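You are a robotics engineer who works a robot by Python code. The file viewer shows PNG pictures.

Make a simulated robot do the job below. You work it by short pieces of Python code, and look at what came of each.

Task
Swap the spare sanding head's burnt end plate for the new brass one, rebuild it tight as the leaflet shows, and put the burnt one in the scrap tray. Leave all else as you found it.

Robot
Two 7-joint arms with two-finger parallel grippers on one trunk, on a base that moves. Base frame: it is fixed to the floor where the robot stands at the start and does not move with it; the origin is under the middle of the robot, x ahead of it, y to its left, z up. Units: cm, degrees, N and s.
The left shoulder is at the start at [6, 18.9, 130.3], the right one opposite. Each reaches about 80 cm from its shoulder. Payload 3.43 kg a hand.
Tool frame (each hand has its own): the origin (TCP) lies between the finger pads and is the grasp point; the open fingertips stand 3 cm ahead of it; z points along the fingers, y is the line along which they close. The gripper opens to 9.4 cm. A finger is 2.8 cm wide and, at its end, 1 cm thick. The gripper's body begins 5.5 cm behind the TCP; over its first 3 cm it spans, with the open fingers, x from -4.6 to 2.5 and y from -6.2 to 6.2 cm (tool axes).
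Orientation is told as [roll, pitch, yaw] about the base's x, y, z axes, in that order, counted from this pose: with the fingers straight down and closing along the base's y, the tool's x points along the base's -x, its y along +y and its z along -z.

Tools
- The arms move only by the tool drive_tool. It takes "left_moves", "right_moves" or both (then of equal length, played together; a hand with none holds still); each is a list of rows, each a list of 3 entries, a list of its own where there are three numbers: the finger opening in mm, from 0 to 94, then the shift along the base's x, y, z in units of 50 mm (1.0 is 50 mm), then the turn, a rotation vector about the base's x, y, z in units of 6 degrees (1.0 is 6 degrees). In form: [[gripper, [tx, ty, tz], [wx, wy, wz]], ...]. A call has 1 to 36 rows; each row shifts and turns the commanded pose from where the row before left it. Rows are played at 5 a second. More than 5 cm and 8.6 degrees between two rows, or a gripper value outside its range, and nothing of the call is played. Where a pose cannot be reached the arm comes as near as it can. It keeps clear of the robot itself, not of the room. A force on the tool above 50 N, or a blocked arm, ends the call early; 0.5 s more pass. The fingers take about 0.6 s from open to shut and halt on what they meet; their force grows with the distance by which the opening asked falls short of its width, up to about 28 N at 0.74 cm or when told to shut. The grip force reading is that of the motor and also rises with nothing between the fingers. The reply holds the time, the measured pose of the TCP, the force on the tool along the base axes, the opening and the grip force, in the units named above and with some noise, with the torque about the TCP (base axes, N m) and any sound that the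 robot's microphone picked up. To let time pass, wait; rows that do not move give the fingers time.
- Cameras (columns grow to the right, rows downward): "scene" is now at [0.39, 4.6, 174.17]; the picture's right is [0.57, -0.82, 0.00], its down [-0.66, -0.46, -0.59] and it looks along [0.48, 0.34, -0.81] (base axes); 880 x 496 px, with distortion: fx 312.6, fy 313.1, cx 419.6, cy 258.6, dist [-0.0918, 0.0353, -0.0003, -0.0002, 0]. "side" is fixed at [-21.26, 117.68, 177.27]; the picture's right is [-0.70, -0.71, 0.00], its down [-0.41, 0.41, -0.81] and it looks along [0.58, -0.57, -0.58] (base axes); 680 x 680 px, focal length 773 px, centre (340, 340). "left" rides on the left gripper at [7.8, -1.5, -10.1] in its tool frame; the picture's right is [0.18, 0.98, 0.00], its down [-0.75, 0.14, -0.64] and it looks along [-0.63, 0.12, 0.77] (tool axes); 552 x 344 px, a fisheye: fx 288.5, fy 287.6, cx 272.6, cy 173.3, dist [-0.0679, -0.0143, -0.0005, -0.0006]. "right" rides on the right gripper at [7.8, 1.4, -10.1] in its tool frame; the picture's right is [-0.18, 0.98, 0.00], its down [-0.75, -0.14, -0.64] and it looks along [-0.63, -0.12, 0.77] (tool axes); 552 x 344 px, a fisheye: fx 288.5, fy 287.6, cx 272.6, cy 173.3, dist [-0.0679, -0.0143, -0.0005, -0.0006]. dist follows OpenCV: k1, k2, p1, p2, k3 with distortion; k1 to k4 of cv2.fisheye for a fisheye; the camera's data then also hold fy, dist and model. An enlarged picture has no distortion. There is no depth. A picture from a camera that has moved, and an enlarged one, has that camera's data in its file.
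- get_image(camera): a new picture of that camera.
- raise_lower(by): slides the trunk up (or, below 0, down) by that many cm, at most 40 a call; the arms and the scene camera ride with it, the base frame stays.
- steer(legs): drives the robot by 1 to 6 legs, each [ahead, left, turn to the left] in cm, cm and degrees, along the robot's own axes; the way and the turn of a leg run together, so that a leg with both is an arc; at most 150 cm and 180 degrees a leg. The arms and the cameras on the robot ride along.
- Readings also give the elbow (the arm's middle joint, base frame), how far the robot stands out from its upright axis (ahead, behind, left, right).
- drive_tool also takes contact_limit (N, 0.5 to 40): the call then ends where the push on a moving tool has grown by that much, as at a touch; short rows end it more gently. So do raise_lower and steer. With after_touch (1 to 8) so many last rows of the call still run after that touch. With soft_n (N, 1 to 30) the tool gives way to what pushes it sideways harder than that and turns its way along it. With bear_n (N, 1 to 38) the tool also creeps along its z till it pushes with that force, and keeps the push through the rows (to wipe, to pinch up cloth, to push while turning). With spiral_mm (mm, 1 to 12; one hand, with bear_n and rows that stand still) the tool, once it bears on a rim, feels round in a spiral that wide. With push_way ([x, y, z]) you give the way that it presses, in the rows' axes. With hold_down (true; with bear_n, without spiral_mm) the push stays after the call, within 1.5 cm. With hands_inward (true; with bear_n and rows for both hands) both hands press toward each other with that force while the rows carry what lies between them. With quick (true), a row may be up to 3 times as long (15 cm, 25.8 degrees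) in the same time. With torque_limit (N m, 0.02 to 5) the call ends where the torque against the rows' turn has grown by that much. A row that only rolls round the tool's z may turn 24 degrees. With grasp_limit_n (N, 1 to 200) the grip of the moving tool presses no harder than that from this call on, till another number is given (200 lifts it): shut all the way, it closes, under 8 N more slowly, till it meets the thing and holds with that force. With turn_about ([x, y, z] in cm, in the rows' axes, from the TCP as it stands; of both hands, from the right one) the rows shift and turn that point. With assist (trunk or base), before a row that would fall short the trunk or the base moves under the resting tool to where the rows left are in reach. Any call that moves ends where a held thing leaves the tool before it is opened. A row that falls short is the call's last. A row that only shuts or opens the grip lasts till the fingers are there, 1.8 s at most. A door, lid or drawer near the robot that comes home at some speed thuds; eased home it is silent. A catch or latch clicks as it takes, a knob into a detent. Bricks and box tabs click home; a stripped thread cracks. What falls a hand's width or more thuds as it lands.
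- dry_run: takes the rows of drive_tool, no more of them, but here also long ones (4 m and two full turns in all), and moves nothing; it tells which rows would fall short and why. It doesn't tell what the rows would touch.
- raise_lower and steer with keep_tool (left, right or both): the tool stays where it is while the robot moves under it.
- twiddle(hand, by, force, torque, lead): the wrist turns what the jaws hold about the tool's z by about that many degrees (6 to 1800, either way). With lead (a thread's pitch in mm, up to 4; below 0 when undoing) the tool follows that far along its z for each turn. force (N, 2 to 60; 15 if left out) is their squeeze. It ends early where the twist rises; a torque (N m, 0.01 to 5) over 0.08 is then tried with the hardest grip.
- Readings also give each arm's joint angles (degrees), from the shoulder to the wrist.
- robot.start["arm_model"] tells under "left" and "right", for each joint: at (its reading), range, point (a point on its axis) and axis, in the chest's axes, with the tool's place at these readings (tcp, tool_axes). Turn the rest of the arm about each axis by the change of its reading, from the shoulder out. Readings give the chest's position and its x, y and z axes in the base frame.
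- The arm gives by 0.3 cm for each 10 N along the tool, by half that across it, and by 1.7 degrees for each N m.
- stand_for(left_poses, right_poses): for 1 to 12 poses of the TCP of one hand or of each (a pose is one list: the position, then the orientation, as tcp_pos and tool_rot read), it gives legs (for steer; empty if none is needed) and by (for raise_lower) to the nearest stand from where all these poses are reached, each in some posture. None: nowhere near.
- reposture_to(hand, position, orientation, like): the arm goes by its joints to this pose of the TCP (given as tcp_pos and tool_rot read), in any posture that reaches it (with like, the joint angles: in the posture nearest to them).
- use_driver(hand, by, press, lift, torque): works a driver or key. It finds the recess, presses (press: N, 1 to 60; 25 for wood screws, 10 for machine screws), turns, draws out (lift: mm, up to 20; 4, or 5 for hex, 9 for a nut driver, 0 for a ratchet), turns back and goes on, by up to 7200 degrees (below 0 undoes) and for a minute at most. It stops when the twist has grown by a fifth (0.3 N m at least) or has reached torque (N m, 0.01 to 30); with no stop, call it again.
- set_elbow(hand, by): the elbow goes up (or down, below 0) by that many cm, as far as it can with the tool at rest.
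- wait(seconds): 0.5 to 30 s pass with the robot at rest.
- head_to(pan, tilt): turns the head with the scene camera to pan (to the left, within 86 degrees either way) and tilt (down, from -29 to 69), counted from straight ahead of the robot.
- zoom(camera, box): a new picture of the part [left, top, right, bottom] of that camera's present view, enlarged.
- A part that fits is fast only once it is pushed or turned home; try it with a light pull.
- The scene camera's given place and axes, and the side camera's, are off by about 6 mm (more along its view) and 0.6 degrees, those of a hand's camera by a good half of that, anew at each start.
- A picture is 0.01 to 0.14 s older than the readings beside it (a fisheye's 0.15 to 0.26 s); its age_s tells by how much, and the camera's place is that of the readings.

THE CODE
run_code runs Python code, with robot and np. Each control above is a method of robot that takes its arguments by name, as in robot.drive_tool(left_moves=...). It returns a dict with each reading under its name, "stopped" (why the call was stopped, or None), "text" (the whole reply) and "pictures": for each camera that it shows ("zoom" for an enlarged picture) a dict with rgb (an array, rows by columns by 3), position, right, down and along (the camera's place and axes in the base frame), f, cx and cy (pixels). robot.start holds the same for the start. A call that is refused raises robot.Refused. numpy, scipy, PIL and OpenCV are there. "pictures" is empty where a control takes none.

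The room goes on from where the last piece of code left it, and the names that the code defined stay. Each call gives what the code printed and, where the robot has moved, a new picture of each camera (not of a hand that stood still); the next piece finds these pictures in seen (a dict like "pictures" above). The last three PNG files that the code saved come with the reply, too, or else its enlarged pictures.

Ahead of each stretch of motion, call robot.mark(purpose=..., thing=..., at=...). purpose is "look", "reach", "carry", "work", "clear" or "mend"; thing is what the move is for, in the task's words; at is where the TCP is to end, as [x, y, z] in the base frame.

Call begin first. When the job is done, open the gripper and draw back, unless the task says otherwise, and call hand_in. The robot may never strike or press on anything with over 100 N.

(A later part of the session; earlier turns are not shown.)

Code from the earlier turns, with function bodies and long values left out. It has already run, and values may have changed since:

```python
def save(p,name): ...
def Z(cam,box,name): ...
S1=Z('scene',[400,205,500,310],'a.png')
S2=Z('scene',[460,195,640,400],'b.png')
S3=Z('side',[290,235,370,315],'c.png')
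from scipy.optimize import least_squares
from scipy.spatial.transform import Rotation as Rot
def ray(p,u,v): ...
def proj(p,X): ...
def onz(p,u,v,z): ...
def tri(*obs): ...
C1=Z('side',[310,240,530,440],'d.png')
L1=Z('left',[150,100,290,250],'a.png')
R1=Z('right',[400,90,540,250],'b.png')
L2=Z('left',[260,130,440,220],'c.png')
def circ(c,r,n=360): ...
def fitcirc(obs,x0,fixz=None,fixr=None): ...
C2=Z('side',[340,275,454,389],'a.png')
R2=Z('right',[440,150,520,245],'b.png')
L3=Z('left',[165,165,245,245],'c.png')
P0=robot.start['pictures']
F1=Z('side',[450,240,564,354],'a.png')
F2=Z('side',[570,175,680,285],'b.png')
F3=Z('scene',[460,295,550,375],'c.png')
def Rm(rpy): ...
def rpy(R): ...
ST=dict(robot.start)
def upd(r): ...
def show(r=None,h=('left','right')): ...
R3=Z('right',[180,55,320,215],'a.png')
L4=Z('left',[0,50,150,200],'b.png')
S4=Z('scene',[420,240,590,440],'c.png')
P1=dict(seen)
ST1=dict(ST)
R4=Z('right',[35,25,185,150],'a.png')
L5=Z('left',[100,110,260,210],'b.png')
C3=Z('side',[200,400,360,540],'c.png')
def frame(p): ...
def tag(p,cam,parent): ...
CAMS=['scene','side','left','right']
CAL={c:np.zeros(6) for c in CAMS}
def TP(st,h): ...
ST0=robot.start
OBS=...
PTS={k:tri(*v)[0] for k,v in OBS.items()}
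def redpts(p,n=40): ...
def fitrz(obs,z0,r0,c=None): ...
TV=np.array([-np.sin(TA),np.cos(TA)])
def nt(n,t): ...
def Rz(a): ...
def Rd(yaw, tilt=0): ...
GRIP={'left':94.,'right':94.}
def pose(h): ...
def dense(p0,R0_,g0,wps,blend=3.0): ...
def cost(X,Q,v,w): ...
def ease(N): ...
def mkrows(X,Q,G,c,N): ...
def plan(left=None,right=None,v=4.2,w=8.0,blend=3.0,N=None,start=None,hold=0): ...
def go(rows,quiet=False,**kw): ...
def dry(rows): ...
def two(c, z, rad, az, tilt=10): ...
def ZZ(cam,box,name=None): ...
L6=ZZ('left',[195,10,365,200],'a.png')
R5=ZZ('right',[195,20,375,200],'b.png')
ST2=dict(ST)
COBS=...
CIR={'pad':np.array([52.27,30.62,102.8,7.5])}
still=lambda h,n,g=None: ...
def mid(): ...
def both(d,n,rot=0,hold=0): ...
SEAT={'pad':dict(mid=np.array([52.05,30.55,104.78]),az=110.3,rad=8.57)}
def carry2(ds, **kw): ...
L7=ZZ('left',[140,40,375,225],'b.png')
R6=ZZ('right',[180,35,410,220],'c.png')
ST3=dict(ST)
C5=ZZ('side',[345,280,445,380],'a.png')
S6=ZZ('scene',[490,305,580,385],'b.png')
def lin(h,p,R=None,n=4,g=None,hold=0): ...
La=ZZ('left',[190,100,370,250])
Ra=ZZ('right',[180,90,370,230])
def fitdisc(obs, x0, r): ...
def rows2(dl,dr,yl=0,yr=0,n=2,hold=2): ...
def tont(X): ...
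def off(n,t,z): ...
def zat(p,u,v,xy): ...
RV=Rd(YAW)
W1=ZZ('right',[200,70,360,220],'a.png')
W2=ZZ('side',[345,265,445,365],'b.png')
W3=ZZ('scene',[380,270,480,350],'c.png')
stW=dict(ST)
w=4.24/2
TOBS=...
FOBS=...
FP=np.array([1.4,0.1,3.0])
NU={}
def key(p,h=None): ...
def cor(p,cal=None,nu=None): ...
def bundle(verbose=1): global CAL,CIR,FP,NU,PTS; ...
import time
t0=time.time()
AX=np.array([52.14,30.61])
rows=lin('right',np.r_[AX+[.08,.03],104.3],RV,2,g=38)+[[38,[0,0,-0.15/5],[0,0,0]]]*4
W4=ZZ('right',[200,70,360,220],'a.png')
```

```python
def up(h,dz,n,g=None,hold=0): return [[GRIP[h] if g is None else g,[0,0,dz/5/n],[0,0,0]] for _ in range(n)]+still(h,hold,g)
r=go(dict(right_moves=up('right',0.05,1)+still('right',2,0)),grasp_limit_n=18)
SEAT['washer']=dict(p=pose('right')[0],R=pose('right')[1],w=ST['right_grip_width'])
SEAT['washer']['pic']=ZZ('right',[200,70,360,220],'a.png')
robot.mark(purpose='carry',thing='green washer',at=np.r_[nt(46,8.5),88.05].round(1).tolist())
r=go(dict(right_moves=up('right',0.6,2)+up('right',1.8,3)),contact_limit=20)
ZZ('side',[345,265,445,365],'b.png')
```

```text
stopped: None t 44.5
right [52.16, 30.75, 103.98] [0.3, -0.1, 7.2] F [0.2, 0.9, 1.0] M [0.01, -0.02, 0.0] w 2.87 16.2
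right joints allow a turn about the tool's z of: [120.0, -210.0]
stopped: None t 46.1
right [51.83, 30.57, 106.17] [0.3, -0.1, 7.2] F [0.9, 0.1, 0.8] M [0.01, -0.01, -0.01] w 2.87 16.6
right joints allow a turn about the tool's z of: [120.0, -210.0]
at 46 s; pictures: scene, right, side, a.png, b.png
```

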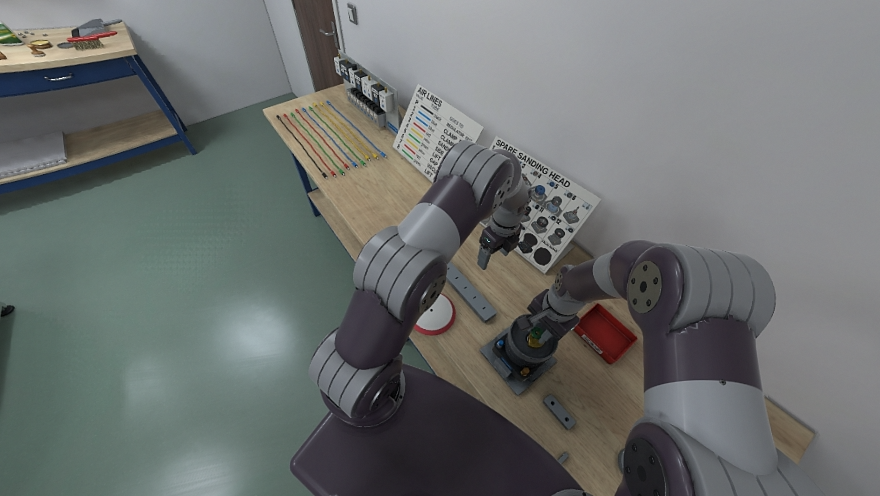

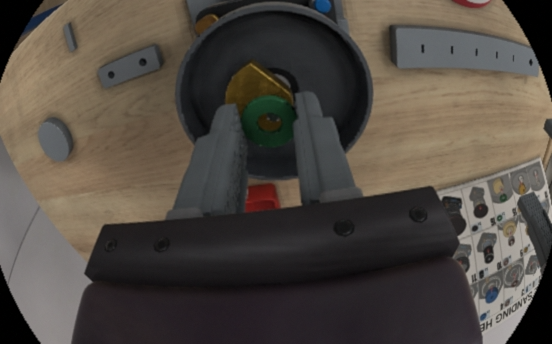

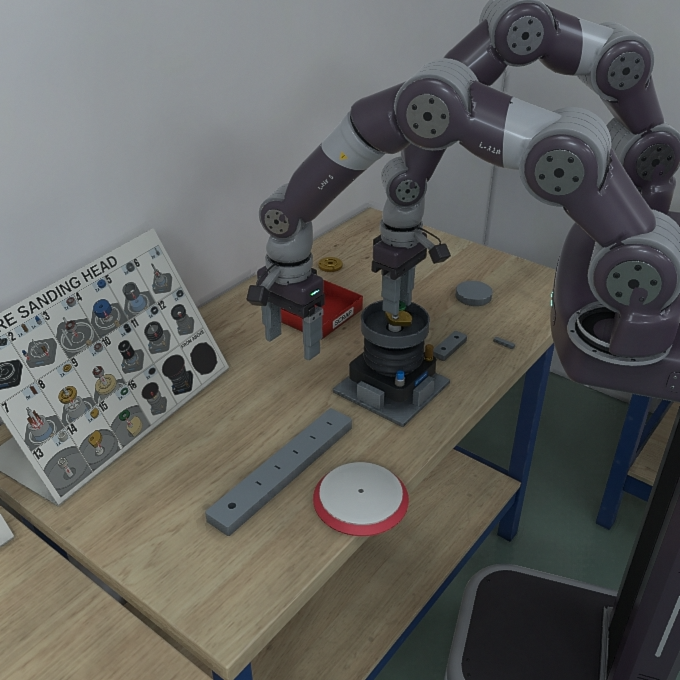

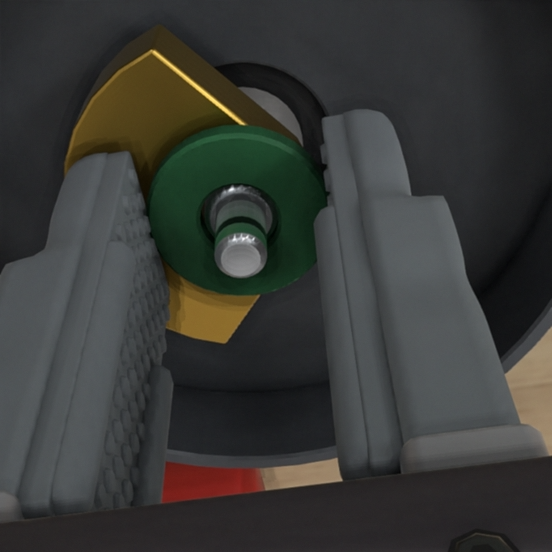

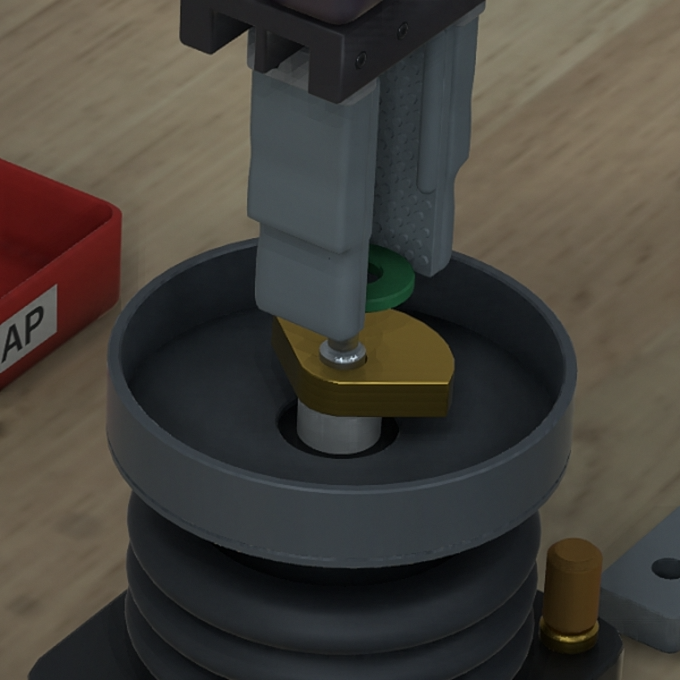

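```python
MOUNT={}
for h in('left','right'):
    t,R=TP(ST0,h); MOUNT[h]=(R.T@(P0[h]['position']-t),R.T@frame(P0[h]))
def now(h):
    p=robot.get_image(camera=h)['pictures'][h]; R=frame(p)@np.linalg.inv(MOUNT[h][1]); return (p['position']-R@MOUNT[h][0]).round(2),rpy(R).round(1)
print(now('right'),now('right'))
PL={'washer':nt(45.5,8.5),'weight':nt(60.5,8.5),'spacer':nt(60.5,0),'bearing':nt(68,5)}
p0=pose('right')[0]; T=PL['washer']
rows=plan(right=[(np.r_[T+[1,2],105.5],),(np.r_[T,88.6],RV)],blend=5)
r=go(rows); print(T, now('right')); time.sleep(0.5); print(now('right'))
```

```text
(array([ 51.94,  30.51, 106.16]), array([ 0. , -0.3,  7.1])) (array([ 51.94,  30.51, 106.16]), array([ 0. , -0.3,  7.1]))
stopped: None t 48.8
right [44.46, 14.22, 88.79] [-0.3, 0.0, 7.1] F [-1.2, -0.4, 0.3] M [-0.02, -0.01, -0.02] w 2.87 16.9
right joints allow a turn about the tool's z of: [300.0, -230.0]
[44.10049062 14.05868866] (array([44.36, 14.2 , 88.69]), array([-0.5, -0.3,  7.1]))
(array([44.36, 14.2 , 88.69]), array([-0.5, -0.3,  7.1]))
at 49 s; pictures: scene, right, side
```

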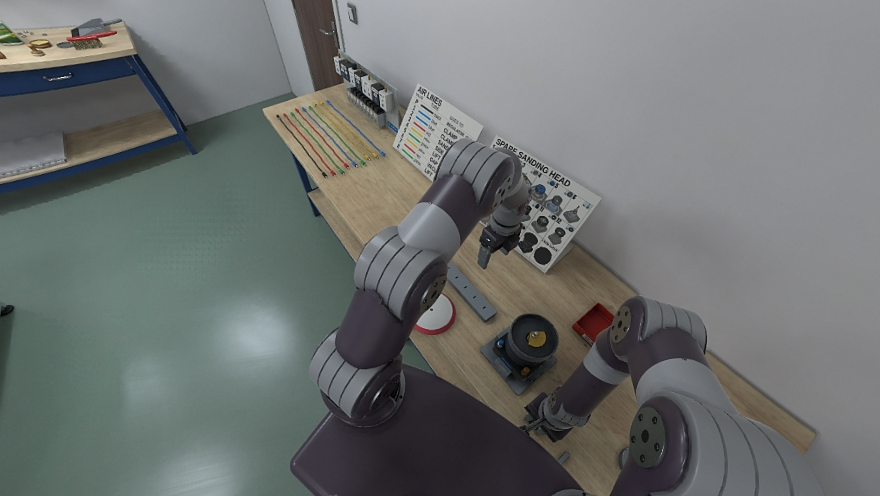

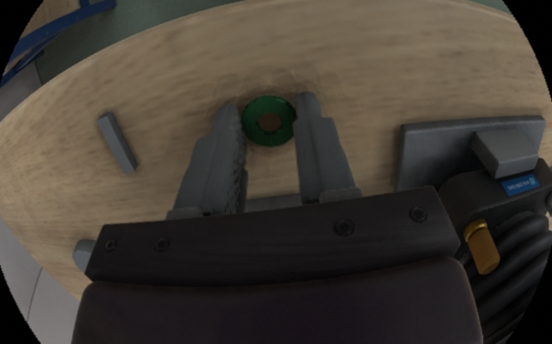

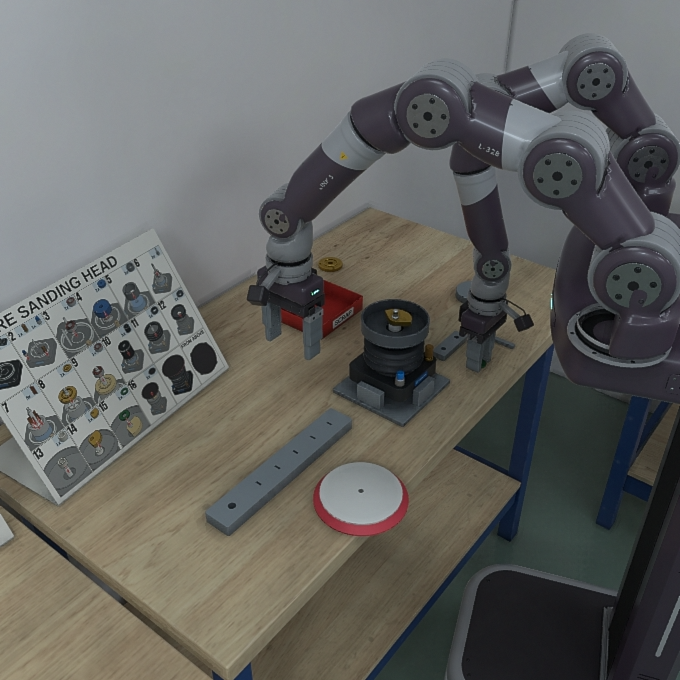

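```python
def pose(h):
    p=robot.get_image(camera=h)['pictures'][h]; R=frame(p)@np.linalg.inv(MOUNT[h][1]); U,_,Vt=np.linalg.svd(R); R=U@Vt
    return p['position']-R@MOUNT[h][0],R
def ZZ(cam,box,name=None):
    par=robot.get_image(camera=cam)['pictures'][cam]
    p=robot.zoom(camera=cam,box=box)['pictures']['zoom']; tag(p,cam,par); st=dict(ST)
    for h in('left','right'):
        t,R=pose(h); st[h+'_tcp_pos']=t; st[h+'_tool_rot']=rpy(R)
    p['st']=st
    if name: save(p,name)
    return p
def touch(h,dz,lim=3,step=0.2,g=None):
    n=int(np.ceil(abs(dz)/step)); return go({h+'_moves':up(h,dz,n,g)},contact_limit=lim)
PUT={}
r=touch('right',-1.0,3,0.25); PUT['washer']=pose('right'); print(PUT['washer'][0])
robot.mark(purpose='clear',thing='green washer',at=(PUT['washer'][0]+[0,0,3]).round(1).tolist())
go(dict(right_moves=still('right',2,42)),quiet=True)
CW=AX-0.93*TV
robot.mark(purpose='reach',thing='counterweight',at=[*CW.round(1),102.95])
p0=pose('right')[0]
r=go(plan(right=[(p0+[0,0,20],None,54),(np.r_[CW,108],),(np.r_[CW,104.6],RV)],blend=4))
W6=ZZ('right',[200,50,360,210],'a.png'); print(pose('right')[0],CW)
```

```text
stopped: stopped in row 4 (right hand): the force on the tool changed by as much as was asked; the commanded pose now lies on the row's line, as far along as the tool got t 50.1
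right [44.33, 14.12, 88.02] [-0.3, -0.1, 7.1] F [-0.7, -0.2, 0.8] M [-0.01, -0.01, -0.01] w 2.87 16.4
right joints allow a turn about the tool's z of: [140.0, -200.0]
stopped in row 4 (right hand): the force on the tool changed by as much as was asked; the commanded pose now lies on the row's line, as far along as the tool got
[44.18505933 14.2726446  88.19423255]
stopped: None t 54.1
right [52.27, 29.33, 104.7] [-0.2, 0.0, 6.6] F [-0.1, -0.5, 0.3] M [0.0, 0.02, 0.0] w 5.38 0.0
right joints allow a turn about the tool's z of: [130.0, -210.0]
[ 52.2796753   29.36160911 104.77245837] [52.25494937 29.6871313 ]
at 54 s; pictures: scene, right, side, a.png
```

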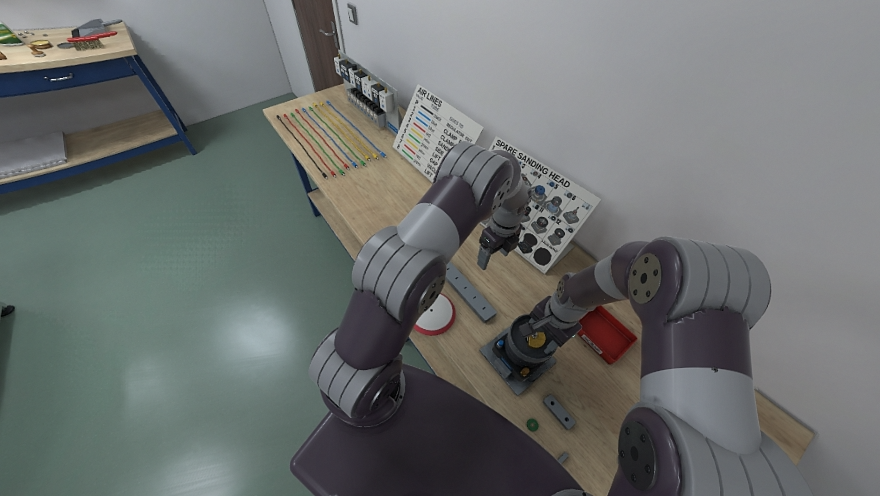

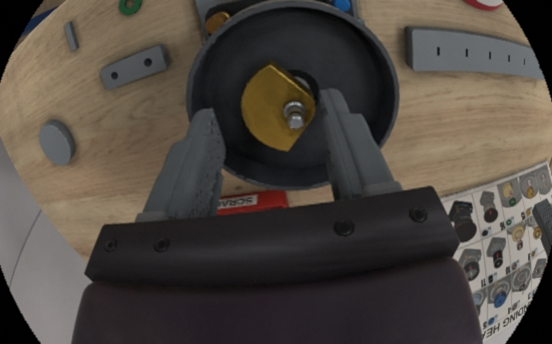

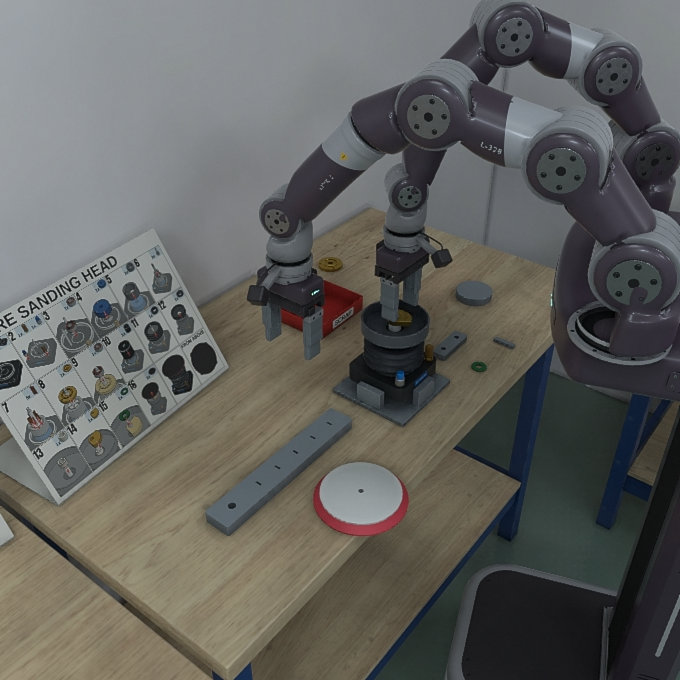

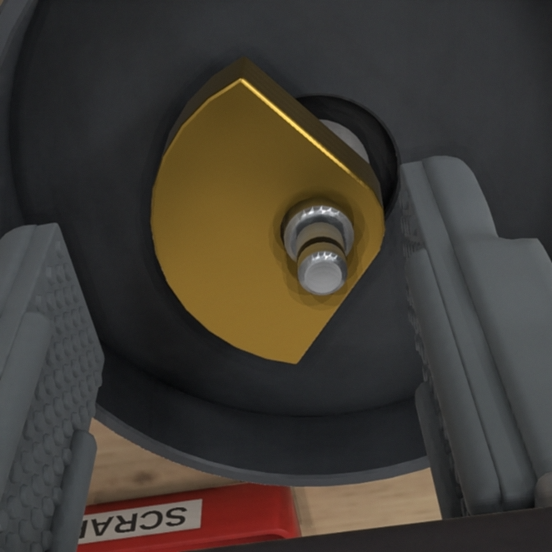

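```python
def rel(p,pts,z,c=None):
    c=AX if c is None else c
    return [tont(onz(cor(p),u,v,z)[:2]-c).round(2).tolist() for u,v in pts]
print(rel(W6,[(241,82),(151,225),(297,363),(384,228),(375,195),(375,255)],100.8), rel(W6,[(322,273)],102.4))
def moveto(h,p,R=None,n=2,g=None,hold=1,**kw): return go({h+'_moves':lin(h,p,R,n,g,hold)},**kw)
hub=rel(W6,[(384,228)],100.8)[0][1]; arc=rel(W6,[(151,225)],100.8)[0][1]
CW=AX+(hub+arc)/2*TV
r=moveto('right',np.r_[CW,102.95],RV,3,g=50,hold=0); print(pose('right')[0],CW)
r=go(dict(right_moves=still('right',2,0)),grasp_limit_n=200)
SEAT['weight']=dict(p=pose('right')[0],R=pose('right')[1],w=ST['right_grip_width'],pic=ZZ('right',[200,70,360,220],'a.png')); print(SEAT['weight']['p'])
robot.mark(purpose='carry',thing='counterweight',at=np.r_[PL['weight'],88.15].round(1).tolist())
r=go(dict(right_moves=up('right',0.6,2)+up('right',3.0,5)),contact_limit=20); print(pose('right')[0])
ZZ('side',[345,265,445,365],'b.png')
```

```text
[[-2.64, -0.91], [-0.54, -2.93], [2.85, -0.88], [0.28, 1.06], [-0.37, 0.96], [0.77, 0.85]] [[0.03, -0.1]]
stopped: None t 55.2
right [52.17, 29.88, 102.77] [0.6, 0.2, 7.3] F [1.0, 0.6, -0.3] M [-0.03, -0.02, 0.02] w 5.0 0.0
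right joints allow a turn about the tool's z of: [130.0, -210.0]
[ 52.13984487  30.0065537  102.80513445] [52.25556738 29.68216964]
stopped: None t 55.9
right [52.22, 29.86, 102.76] [0.5, 0.3, 7.3] F [-0.6, 0.7, 2.0] M [0.04, 0.04, 0.02] w 4.01 27.4
right joints allow a turn about the tool's z of: [130.0, -210.0]
[ 52.14636637  29.92363688 102.83961978]
stopped: None t 57.9
right [52.15, 29.77, 106.24] [0.5, 0.3, 7.3] F [-0.1, 0.9, -1.0] M [0.01, -0.03, -0.02] w 4.01 28.1
right joints allow a turn about the tool's z of: [130.0, -210.0]
[ 52.1376565   29.90153295 106.33047648]
at 58 s; pictures: scene, right, side, a.png, b.png
```

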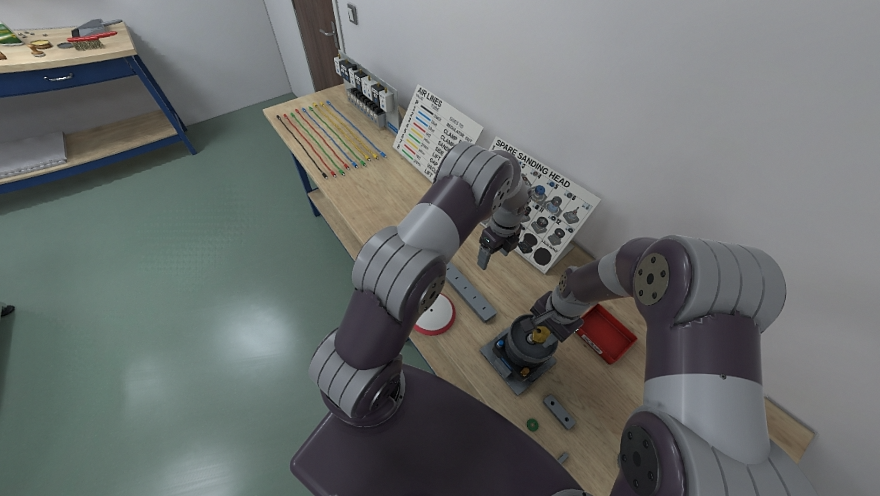

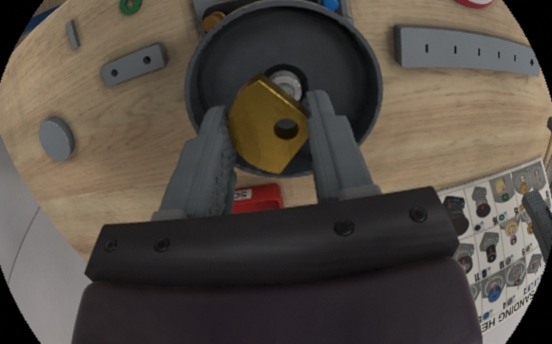

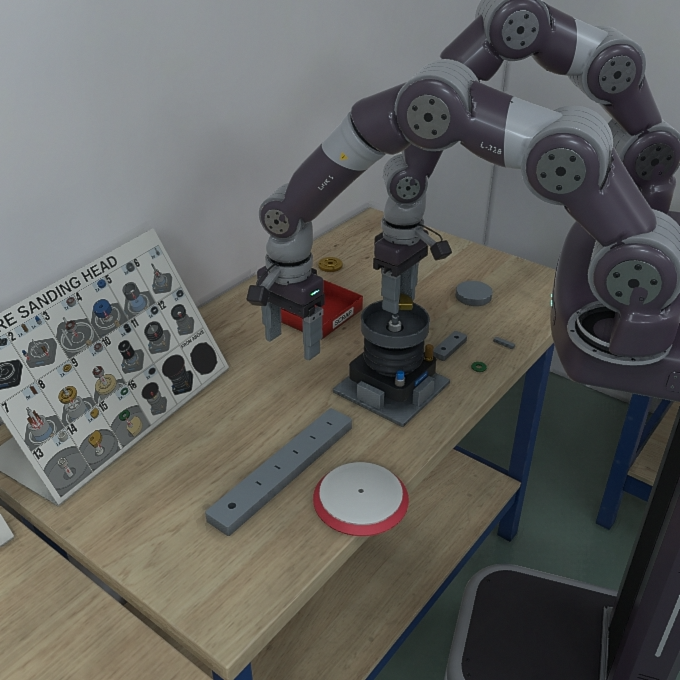

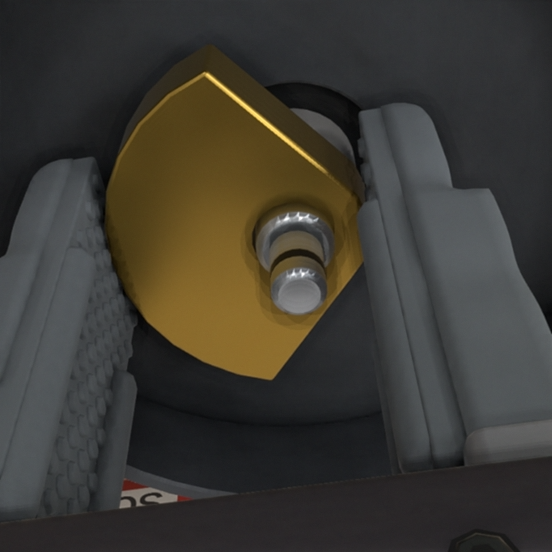

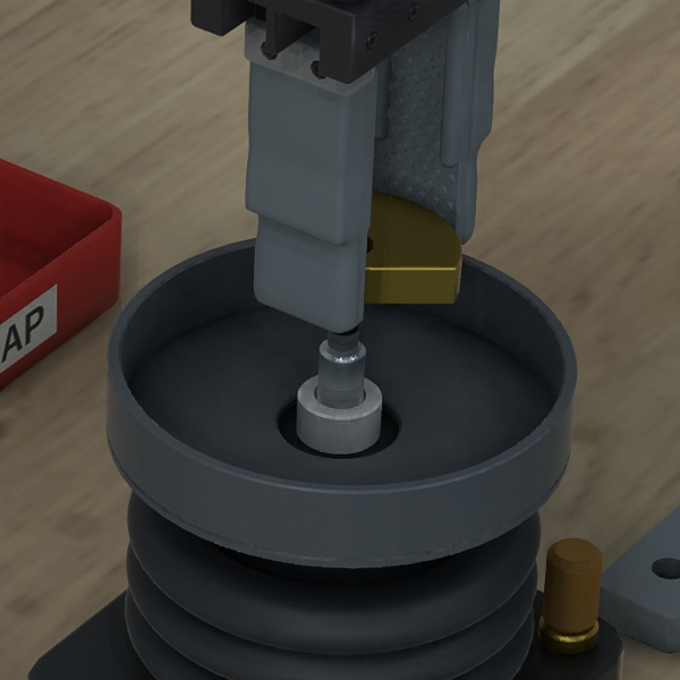

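```python
def putdown(h,name,T,zc,via,g,R=None,thing=None,lim=3):
    r=go(plan(**{h:via+[(np.r_[T,zc+0.7],R)]},blend=5),quiet=True)
    r=touch(h,-(pose(h)[0][2]-zc+0.4),lim,0.25); PUT[name]=pose(h); print('put',name,PUT[name][0].round(2))
    robot.mark(purpose='clear',thing=thing or name,at=(PUT[name][0]+[0,0,3]).round(1).tolist())
    go({h+'_moves':still(h,2,g)},quiet=True)
T=PL['weight']
putdown('right','weight',T,88.0,[(np.r_[T+[-.5,1],105.5],)],54,RV,'counterweight')
robot.mark(purpose='reach',thing='spacer',at=[*AX,101.9])
p0=pose('right')[0]
r=go(plan(right=[(p0+[0,0,20],None,40),(np.r_[AX,108],None,34),(np.r_[AX,103.6],RV)],blend=4))
W7=ZZ('right',[200,50,360,210],'a.png'); print(pose('right')[0],AX)
```

```text
stopped: None t 61.1
right [59.0, 15.88, 88.03] [0.2, 0.0, 7.3] F [1.2, -1.5, 1.0] M [-0.09, 0.0, 0.0] w 4.01 28.5
right joints allow a turn about the tool's z of: [310.0, -350.0]
put weight [58.95 15.83 88.15]
stopped: None t 64.5
right [52.11, 30.48, 103.46] [0.1, 0.0, 7.3] F [0.6, -0.2, 0.2] M [0.0, 0.0, 0.02] w 3.45 0.0
right joints allow a turn about the tool's z of: [120.0, -210.0]
[ 52.08379583  30.56697277 103.46500541] [52.14 30.61]
at 64 s; pictures: scene, right, side, a.png
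```

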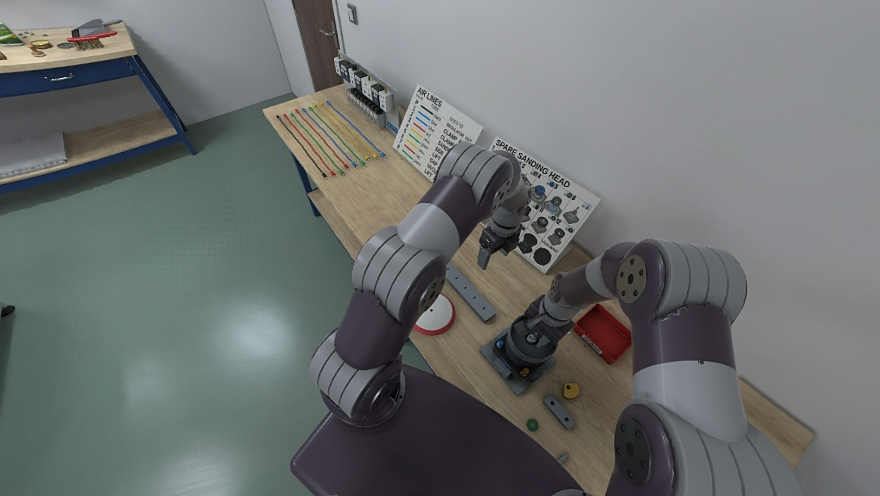

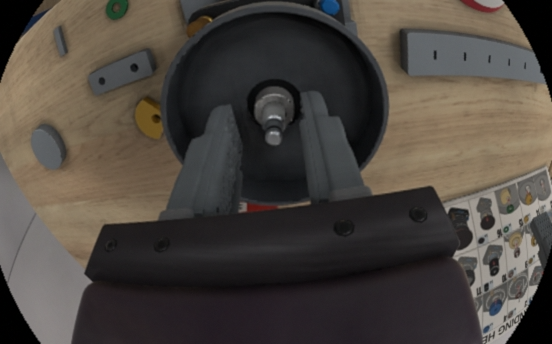

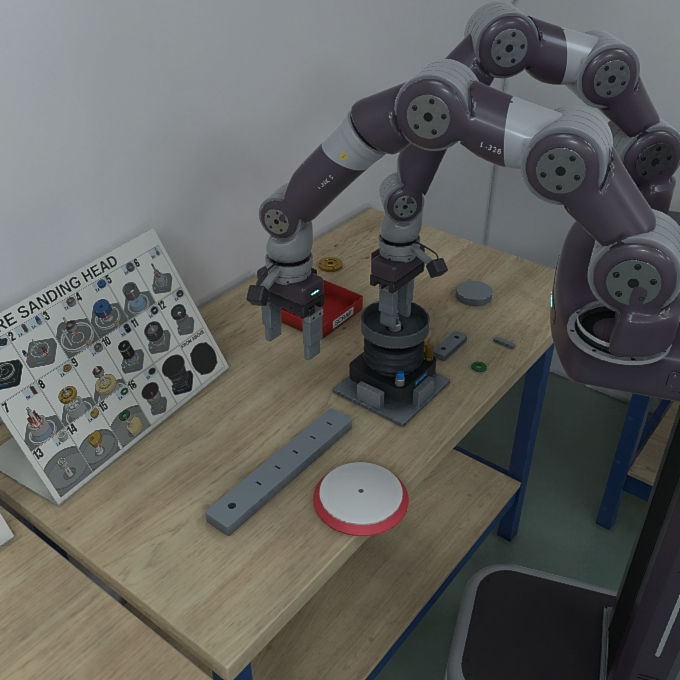

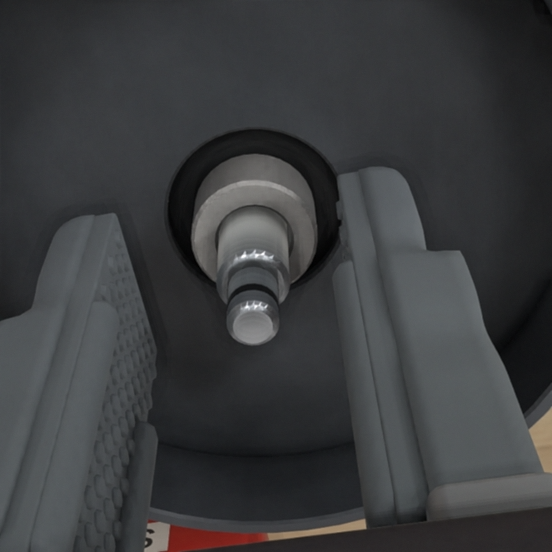

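```python
r=go(dict(right_moves=up('right',101.98-pose('right')[0][2],2,g=30)),quiet=True)
r=go(dict(right_moves=still('right',2,0)))
SEAT['spacer']=dict(p=pose('right')[0],R=pose('right')[1],w=ST['right_grip_width'],pic=ZZ('right',[200,70,360,220],'a.png')); print(SEAT['spacer']['p'])
robot.mark(purpose='carry',thing='spacer',at=np.r_[PL['spacer'],88.4].round(1).tolist())
r=go(dict(right_moves=up('right',0.6,2)+up('right',4.0,7)),contact_limit=20); print(pose('right')[0])
ZZ('side',[345,265,445,365],'b.png')
```

```text
stopped: None t 66.0
right [52.22, 30.68, 101.78] [0.1, 0.1, 7.3] F [0.1, 0.7, 0.7] M [0.06, 0.03, 0.03] w 2.08 27.7
right joints allow a turn about the tool's z of: [120.0, -210.0]
[ 52.12575269  30.63054915 102.04739446]
stopped: None t 68.4
right [52.26, 30.64, 106.53] [-0.1, 0.1, 7.1] F [-0.7, 0.4, -0.2] M [0.01, -0.01, 0.0] w 2.08 27.8
right joints allow a turn about the tool's z of: [120.0, -210.0]
[ 52.33759092  30.75643234 106.55299955]
at 68 s; pictures: scene, right, side, a.png, b.png
```

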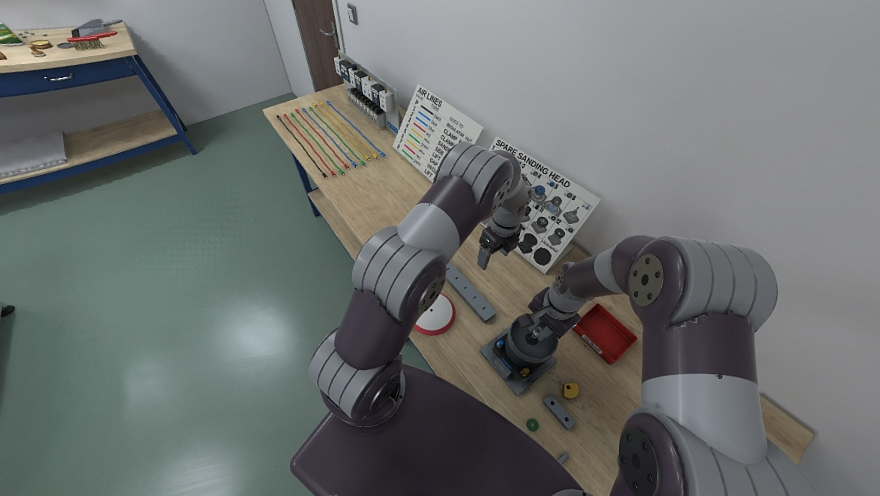

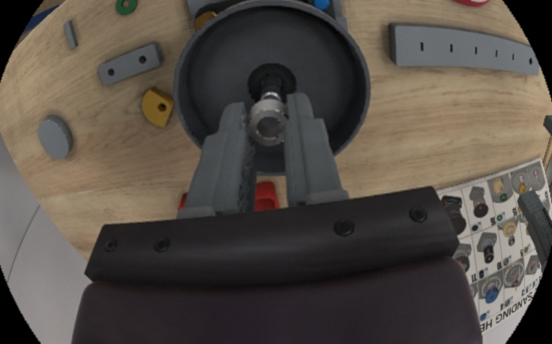

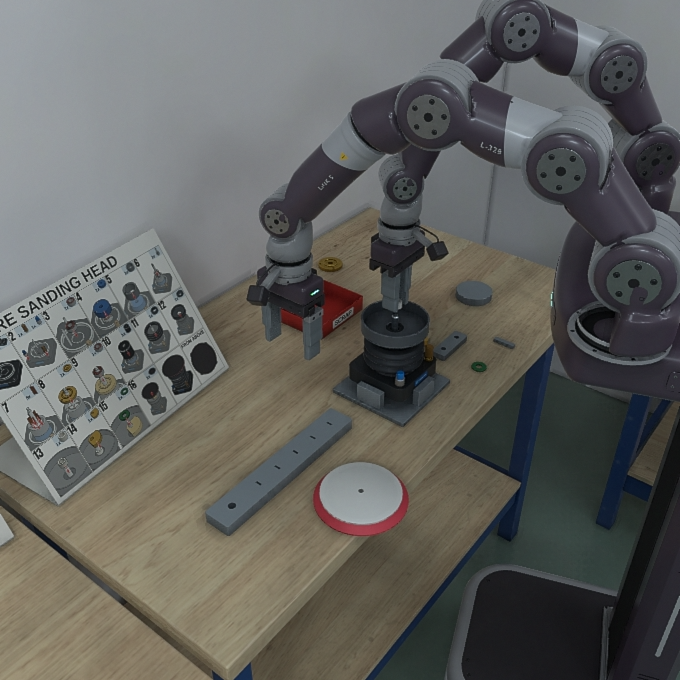

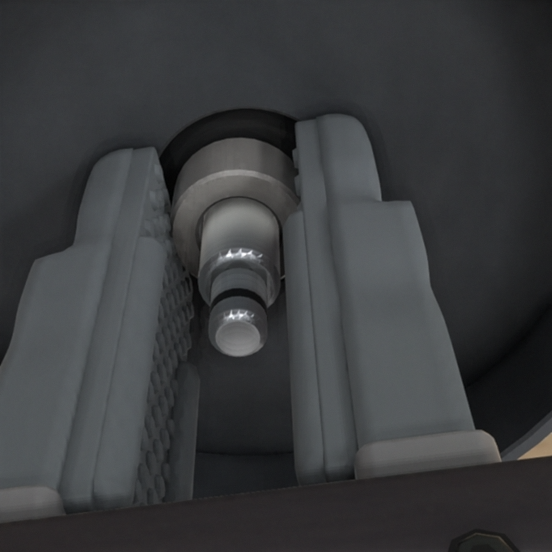

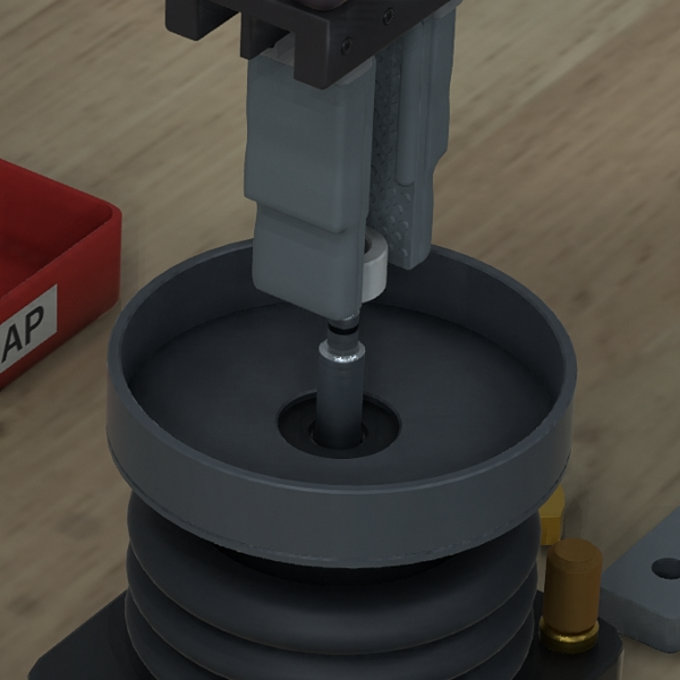

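```python
RL=Rd(-83)
T=PL['spacer']
pl=pose('left')[0]
rows=plan(right=[(np.r_[T+[-.5,1],106],),(np.r_[T,89.2],RV)],left=[(pl+[0,-3,0],),(np.r_[AX+[0,.5],108],None,80),(np.r_[AX,105],RL,80)],blend=4)
dry(rows); r=go(rows)
r=touch('right',-(pose('right')[0][2]-88.0),3,0.25); PUT['spacer']=pose('right'); print(PUT['spacer'][0])
robot.mark(purpose='clear',thing='spacer',at=(PUT['spacer'][0]+[0,0,3]).round(1).tolist())
go(dict(right_moves=still('right',2,36)),quiet=True)
W8=ZZ('left',[150,0,400,230],'a.png'); print(pose('left')[0],ST['left_tcp_pos'])
```

```text
11 rows: every row is in reach
stopped: None t 71.9
left [52.26, 30.72, 105.22] [0.0, 0.4, -82.9] F [-0.3, 0.4, 0.2] M [0.02, 0.01, 0.01] w 7.97 0.2
right [59.78, 7.2, 89.28] [0.2, 0.0, 7.0] F [-1.4, -0.1, -0.2] M [0.01, 0.0, 0.01] w 2.08 27.9
left joints allow a turn about the tool's z of: [90.0, -250.0]
right joints allow a turn about the tool's z of: [330.0, -170.0]
stopped: stopped in row 6 (right hand): the force on the tool changed by as much as was asked; the commanded pose now lies on the row's line, as far along as the tool got t 73.6
right [60.03, 7.28, 88.34] [0.3, 0.0, 7.0] F [0.2, 0.5, 0.5] M [0.0, -0.01, 0.03] w 2.08 28.6
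right joints allow a turn about the tool's z of: [330.0, -170.0]
stopped in row 6 (right hand): the force on the tool changed by as much as was asked; the commanded pose now lies on the row's line, as far along as the tool got
[59.88095528  7.42126529 88.39247715]
[ 52.10814589  30.6916976  104.99371576] [52.29, 30.71, 105.22]
at 74 s; pictures: scene, right, left, side, a.png
```

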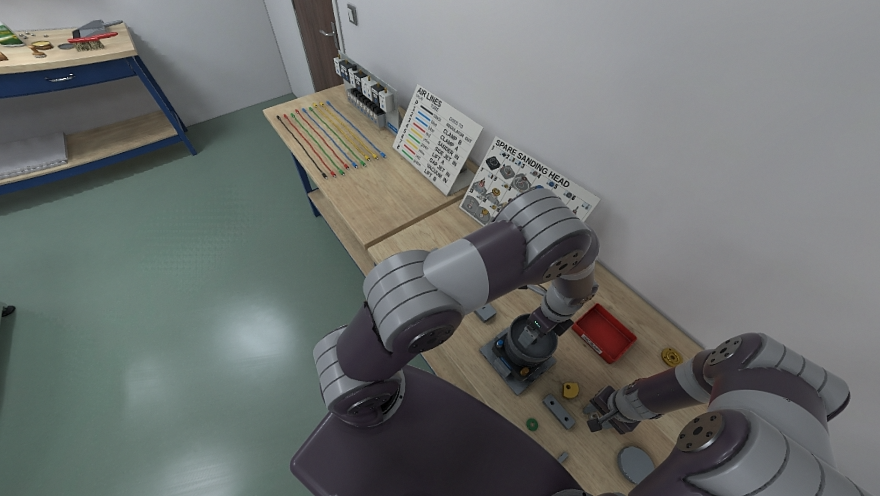

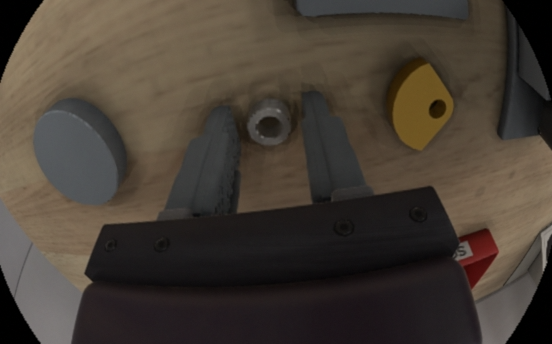

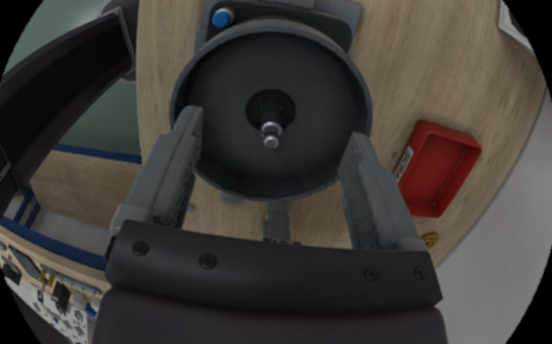

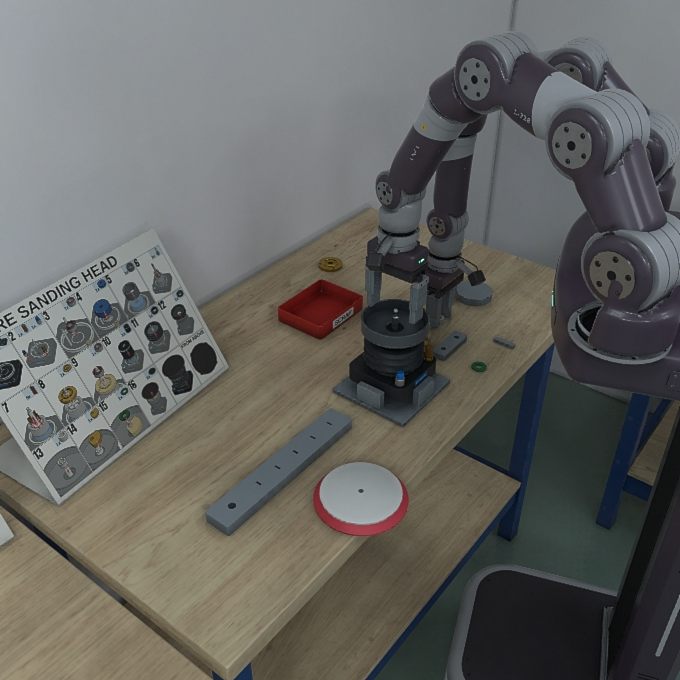

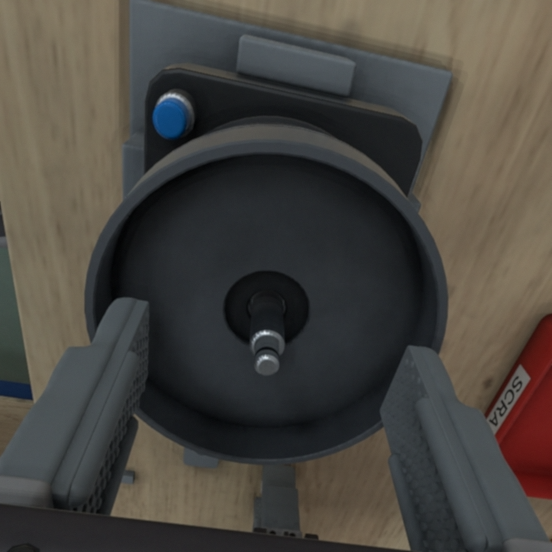

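```python
print(MOUNT['left'][0],MOUNT['right'][0])
for nme,p,st in [('P1',P1['left'],ST1),('L6',L6,ST2),('L7',L7,ST3),('La',La,La['st']),('W8',W8,ST),('P1r',P1['right'],ST1),('R5',R5,ST2),('R6',R6,ST3),('Ra',Ra,Ra['st']),('W1',W1,W1['st']),('W4',W4,W4['st'])]:
    h=p['cam']; t,R=TP(st,h); F=p['F']
    dR=Rot.from_matrix(R.T@F@np.linalg.inv(MOUNT[h][1])).as_rotvec()
    print(nme,(R.T@(p['position']-t)).round(2),np.degrees(dR).round(2))
for i in range(3):
    p=robot.get_image(camera='left')['pictures']['left']; print(p['position'],p['along'],p['age_s'])
print(seen['left']['position'])
r=robot.dry_run(left_moves=still('left',1)); print(r['text'], r.keys())
```

```text
[  7.7820636   -1.34794623 -10.28126097] [ 7.67272699  1.18271348 -9.90548582]
P1 [  7.71  -1.52 -10.28] [ 0.08 -0.02 -0.02]
L6 [  7.8   -1.33 -10.09] [ 0.1  -0.02 -0.07]
L7 [  7.64  -1.35 -10.16] [ 0.07 -0.13 -0.04]
La [  7.7   -1.45 -10.12] [ 0.13 -0.22 -0.09]
W8 [  7.81  -1.55 -10.03] [-0.01 -0.16 -0.15]
P1r [  7.63   1.37 -10.08] [ 0.03 -0.15  0.05]
R5 [ 7.89  1.45 -9.98] [ 0.14 -0.11  0.05]
R6 [ 7.89  1.37 -9.95] [ 0.13 -0.16  0.07]
Ra [  7.76   1.51 -10.  ] [ 0.14 -0.15 -0.06]
W1 [ 7.87  1.29 -9.95] [ 0.14 -0.14  0.12]
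W4 [ 7.73  1.37 -9.95] [ 0.17 -0.1   0.04]
[ 49.81  38.2  115.31] [ 0.196  -0.6059 -0.771 ] 0.222
[ 49.81  38.2  115.31] [ 0.196  -0.6059 -0.771 ] 0.222
[ 49.81  38.2  115.31] [ 0.196  -0.6059 -0.771 ] 0.222
[ 49.81  38.2  115.31]
every row is in reach dict_keys(['stopped', 'text', 'every row is in reach', 'pictures'])
at 74 s; pictures: scene, side
```

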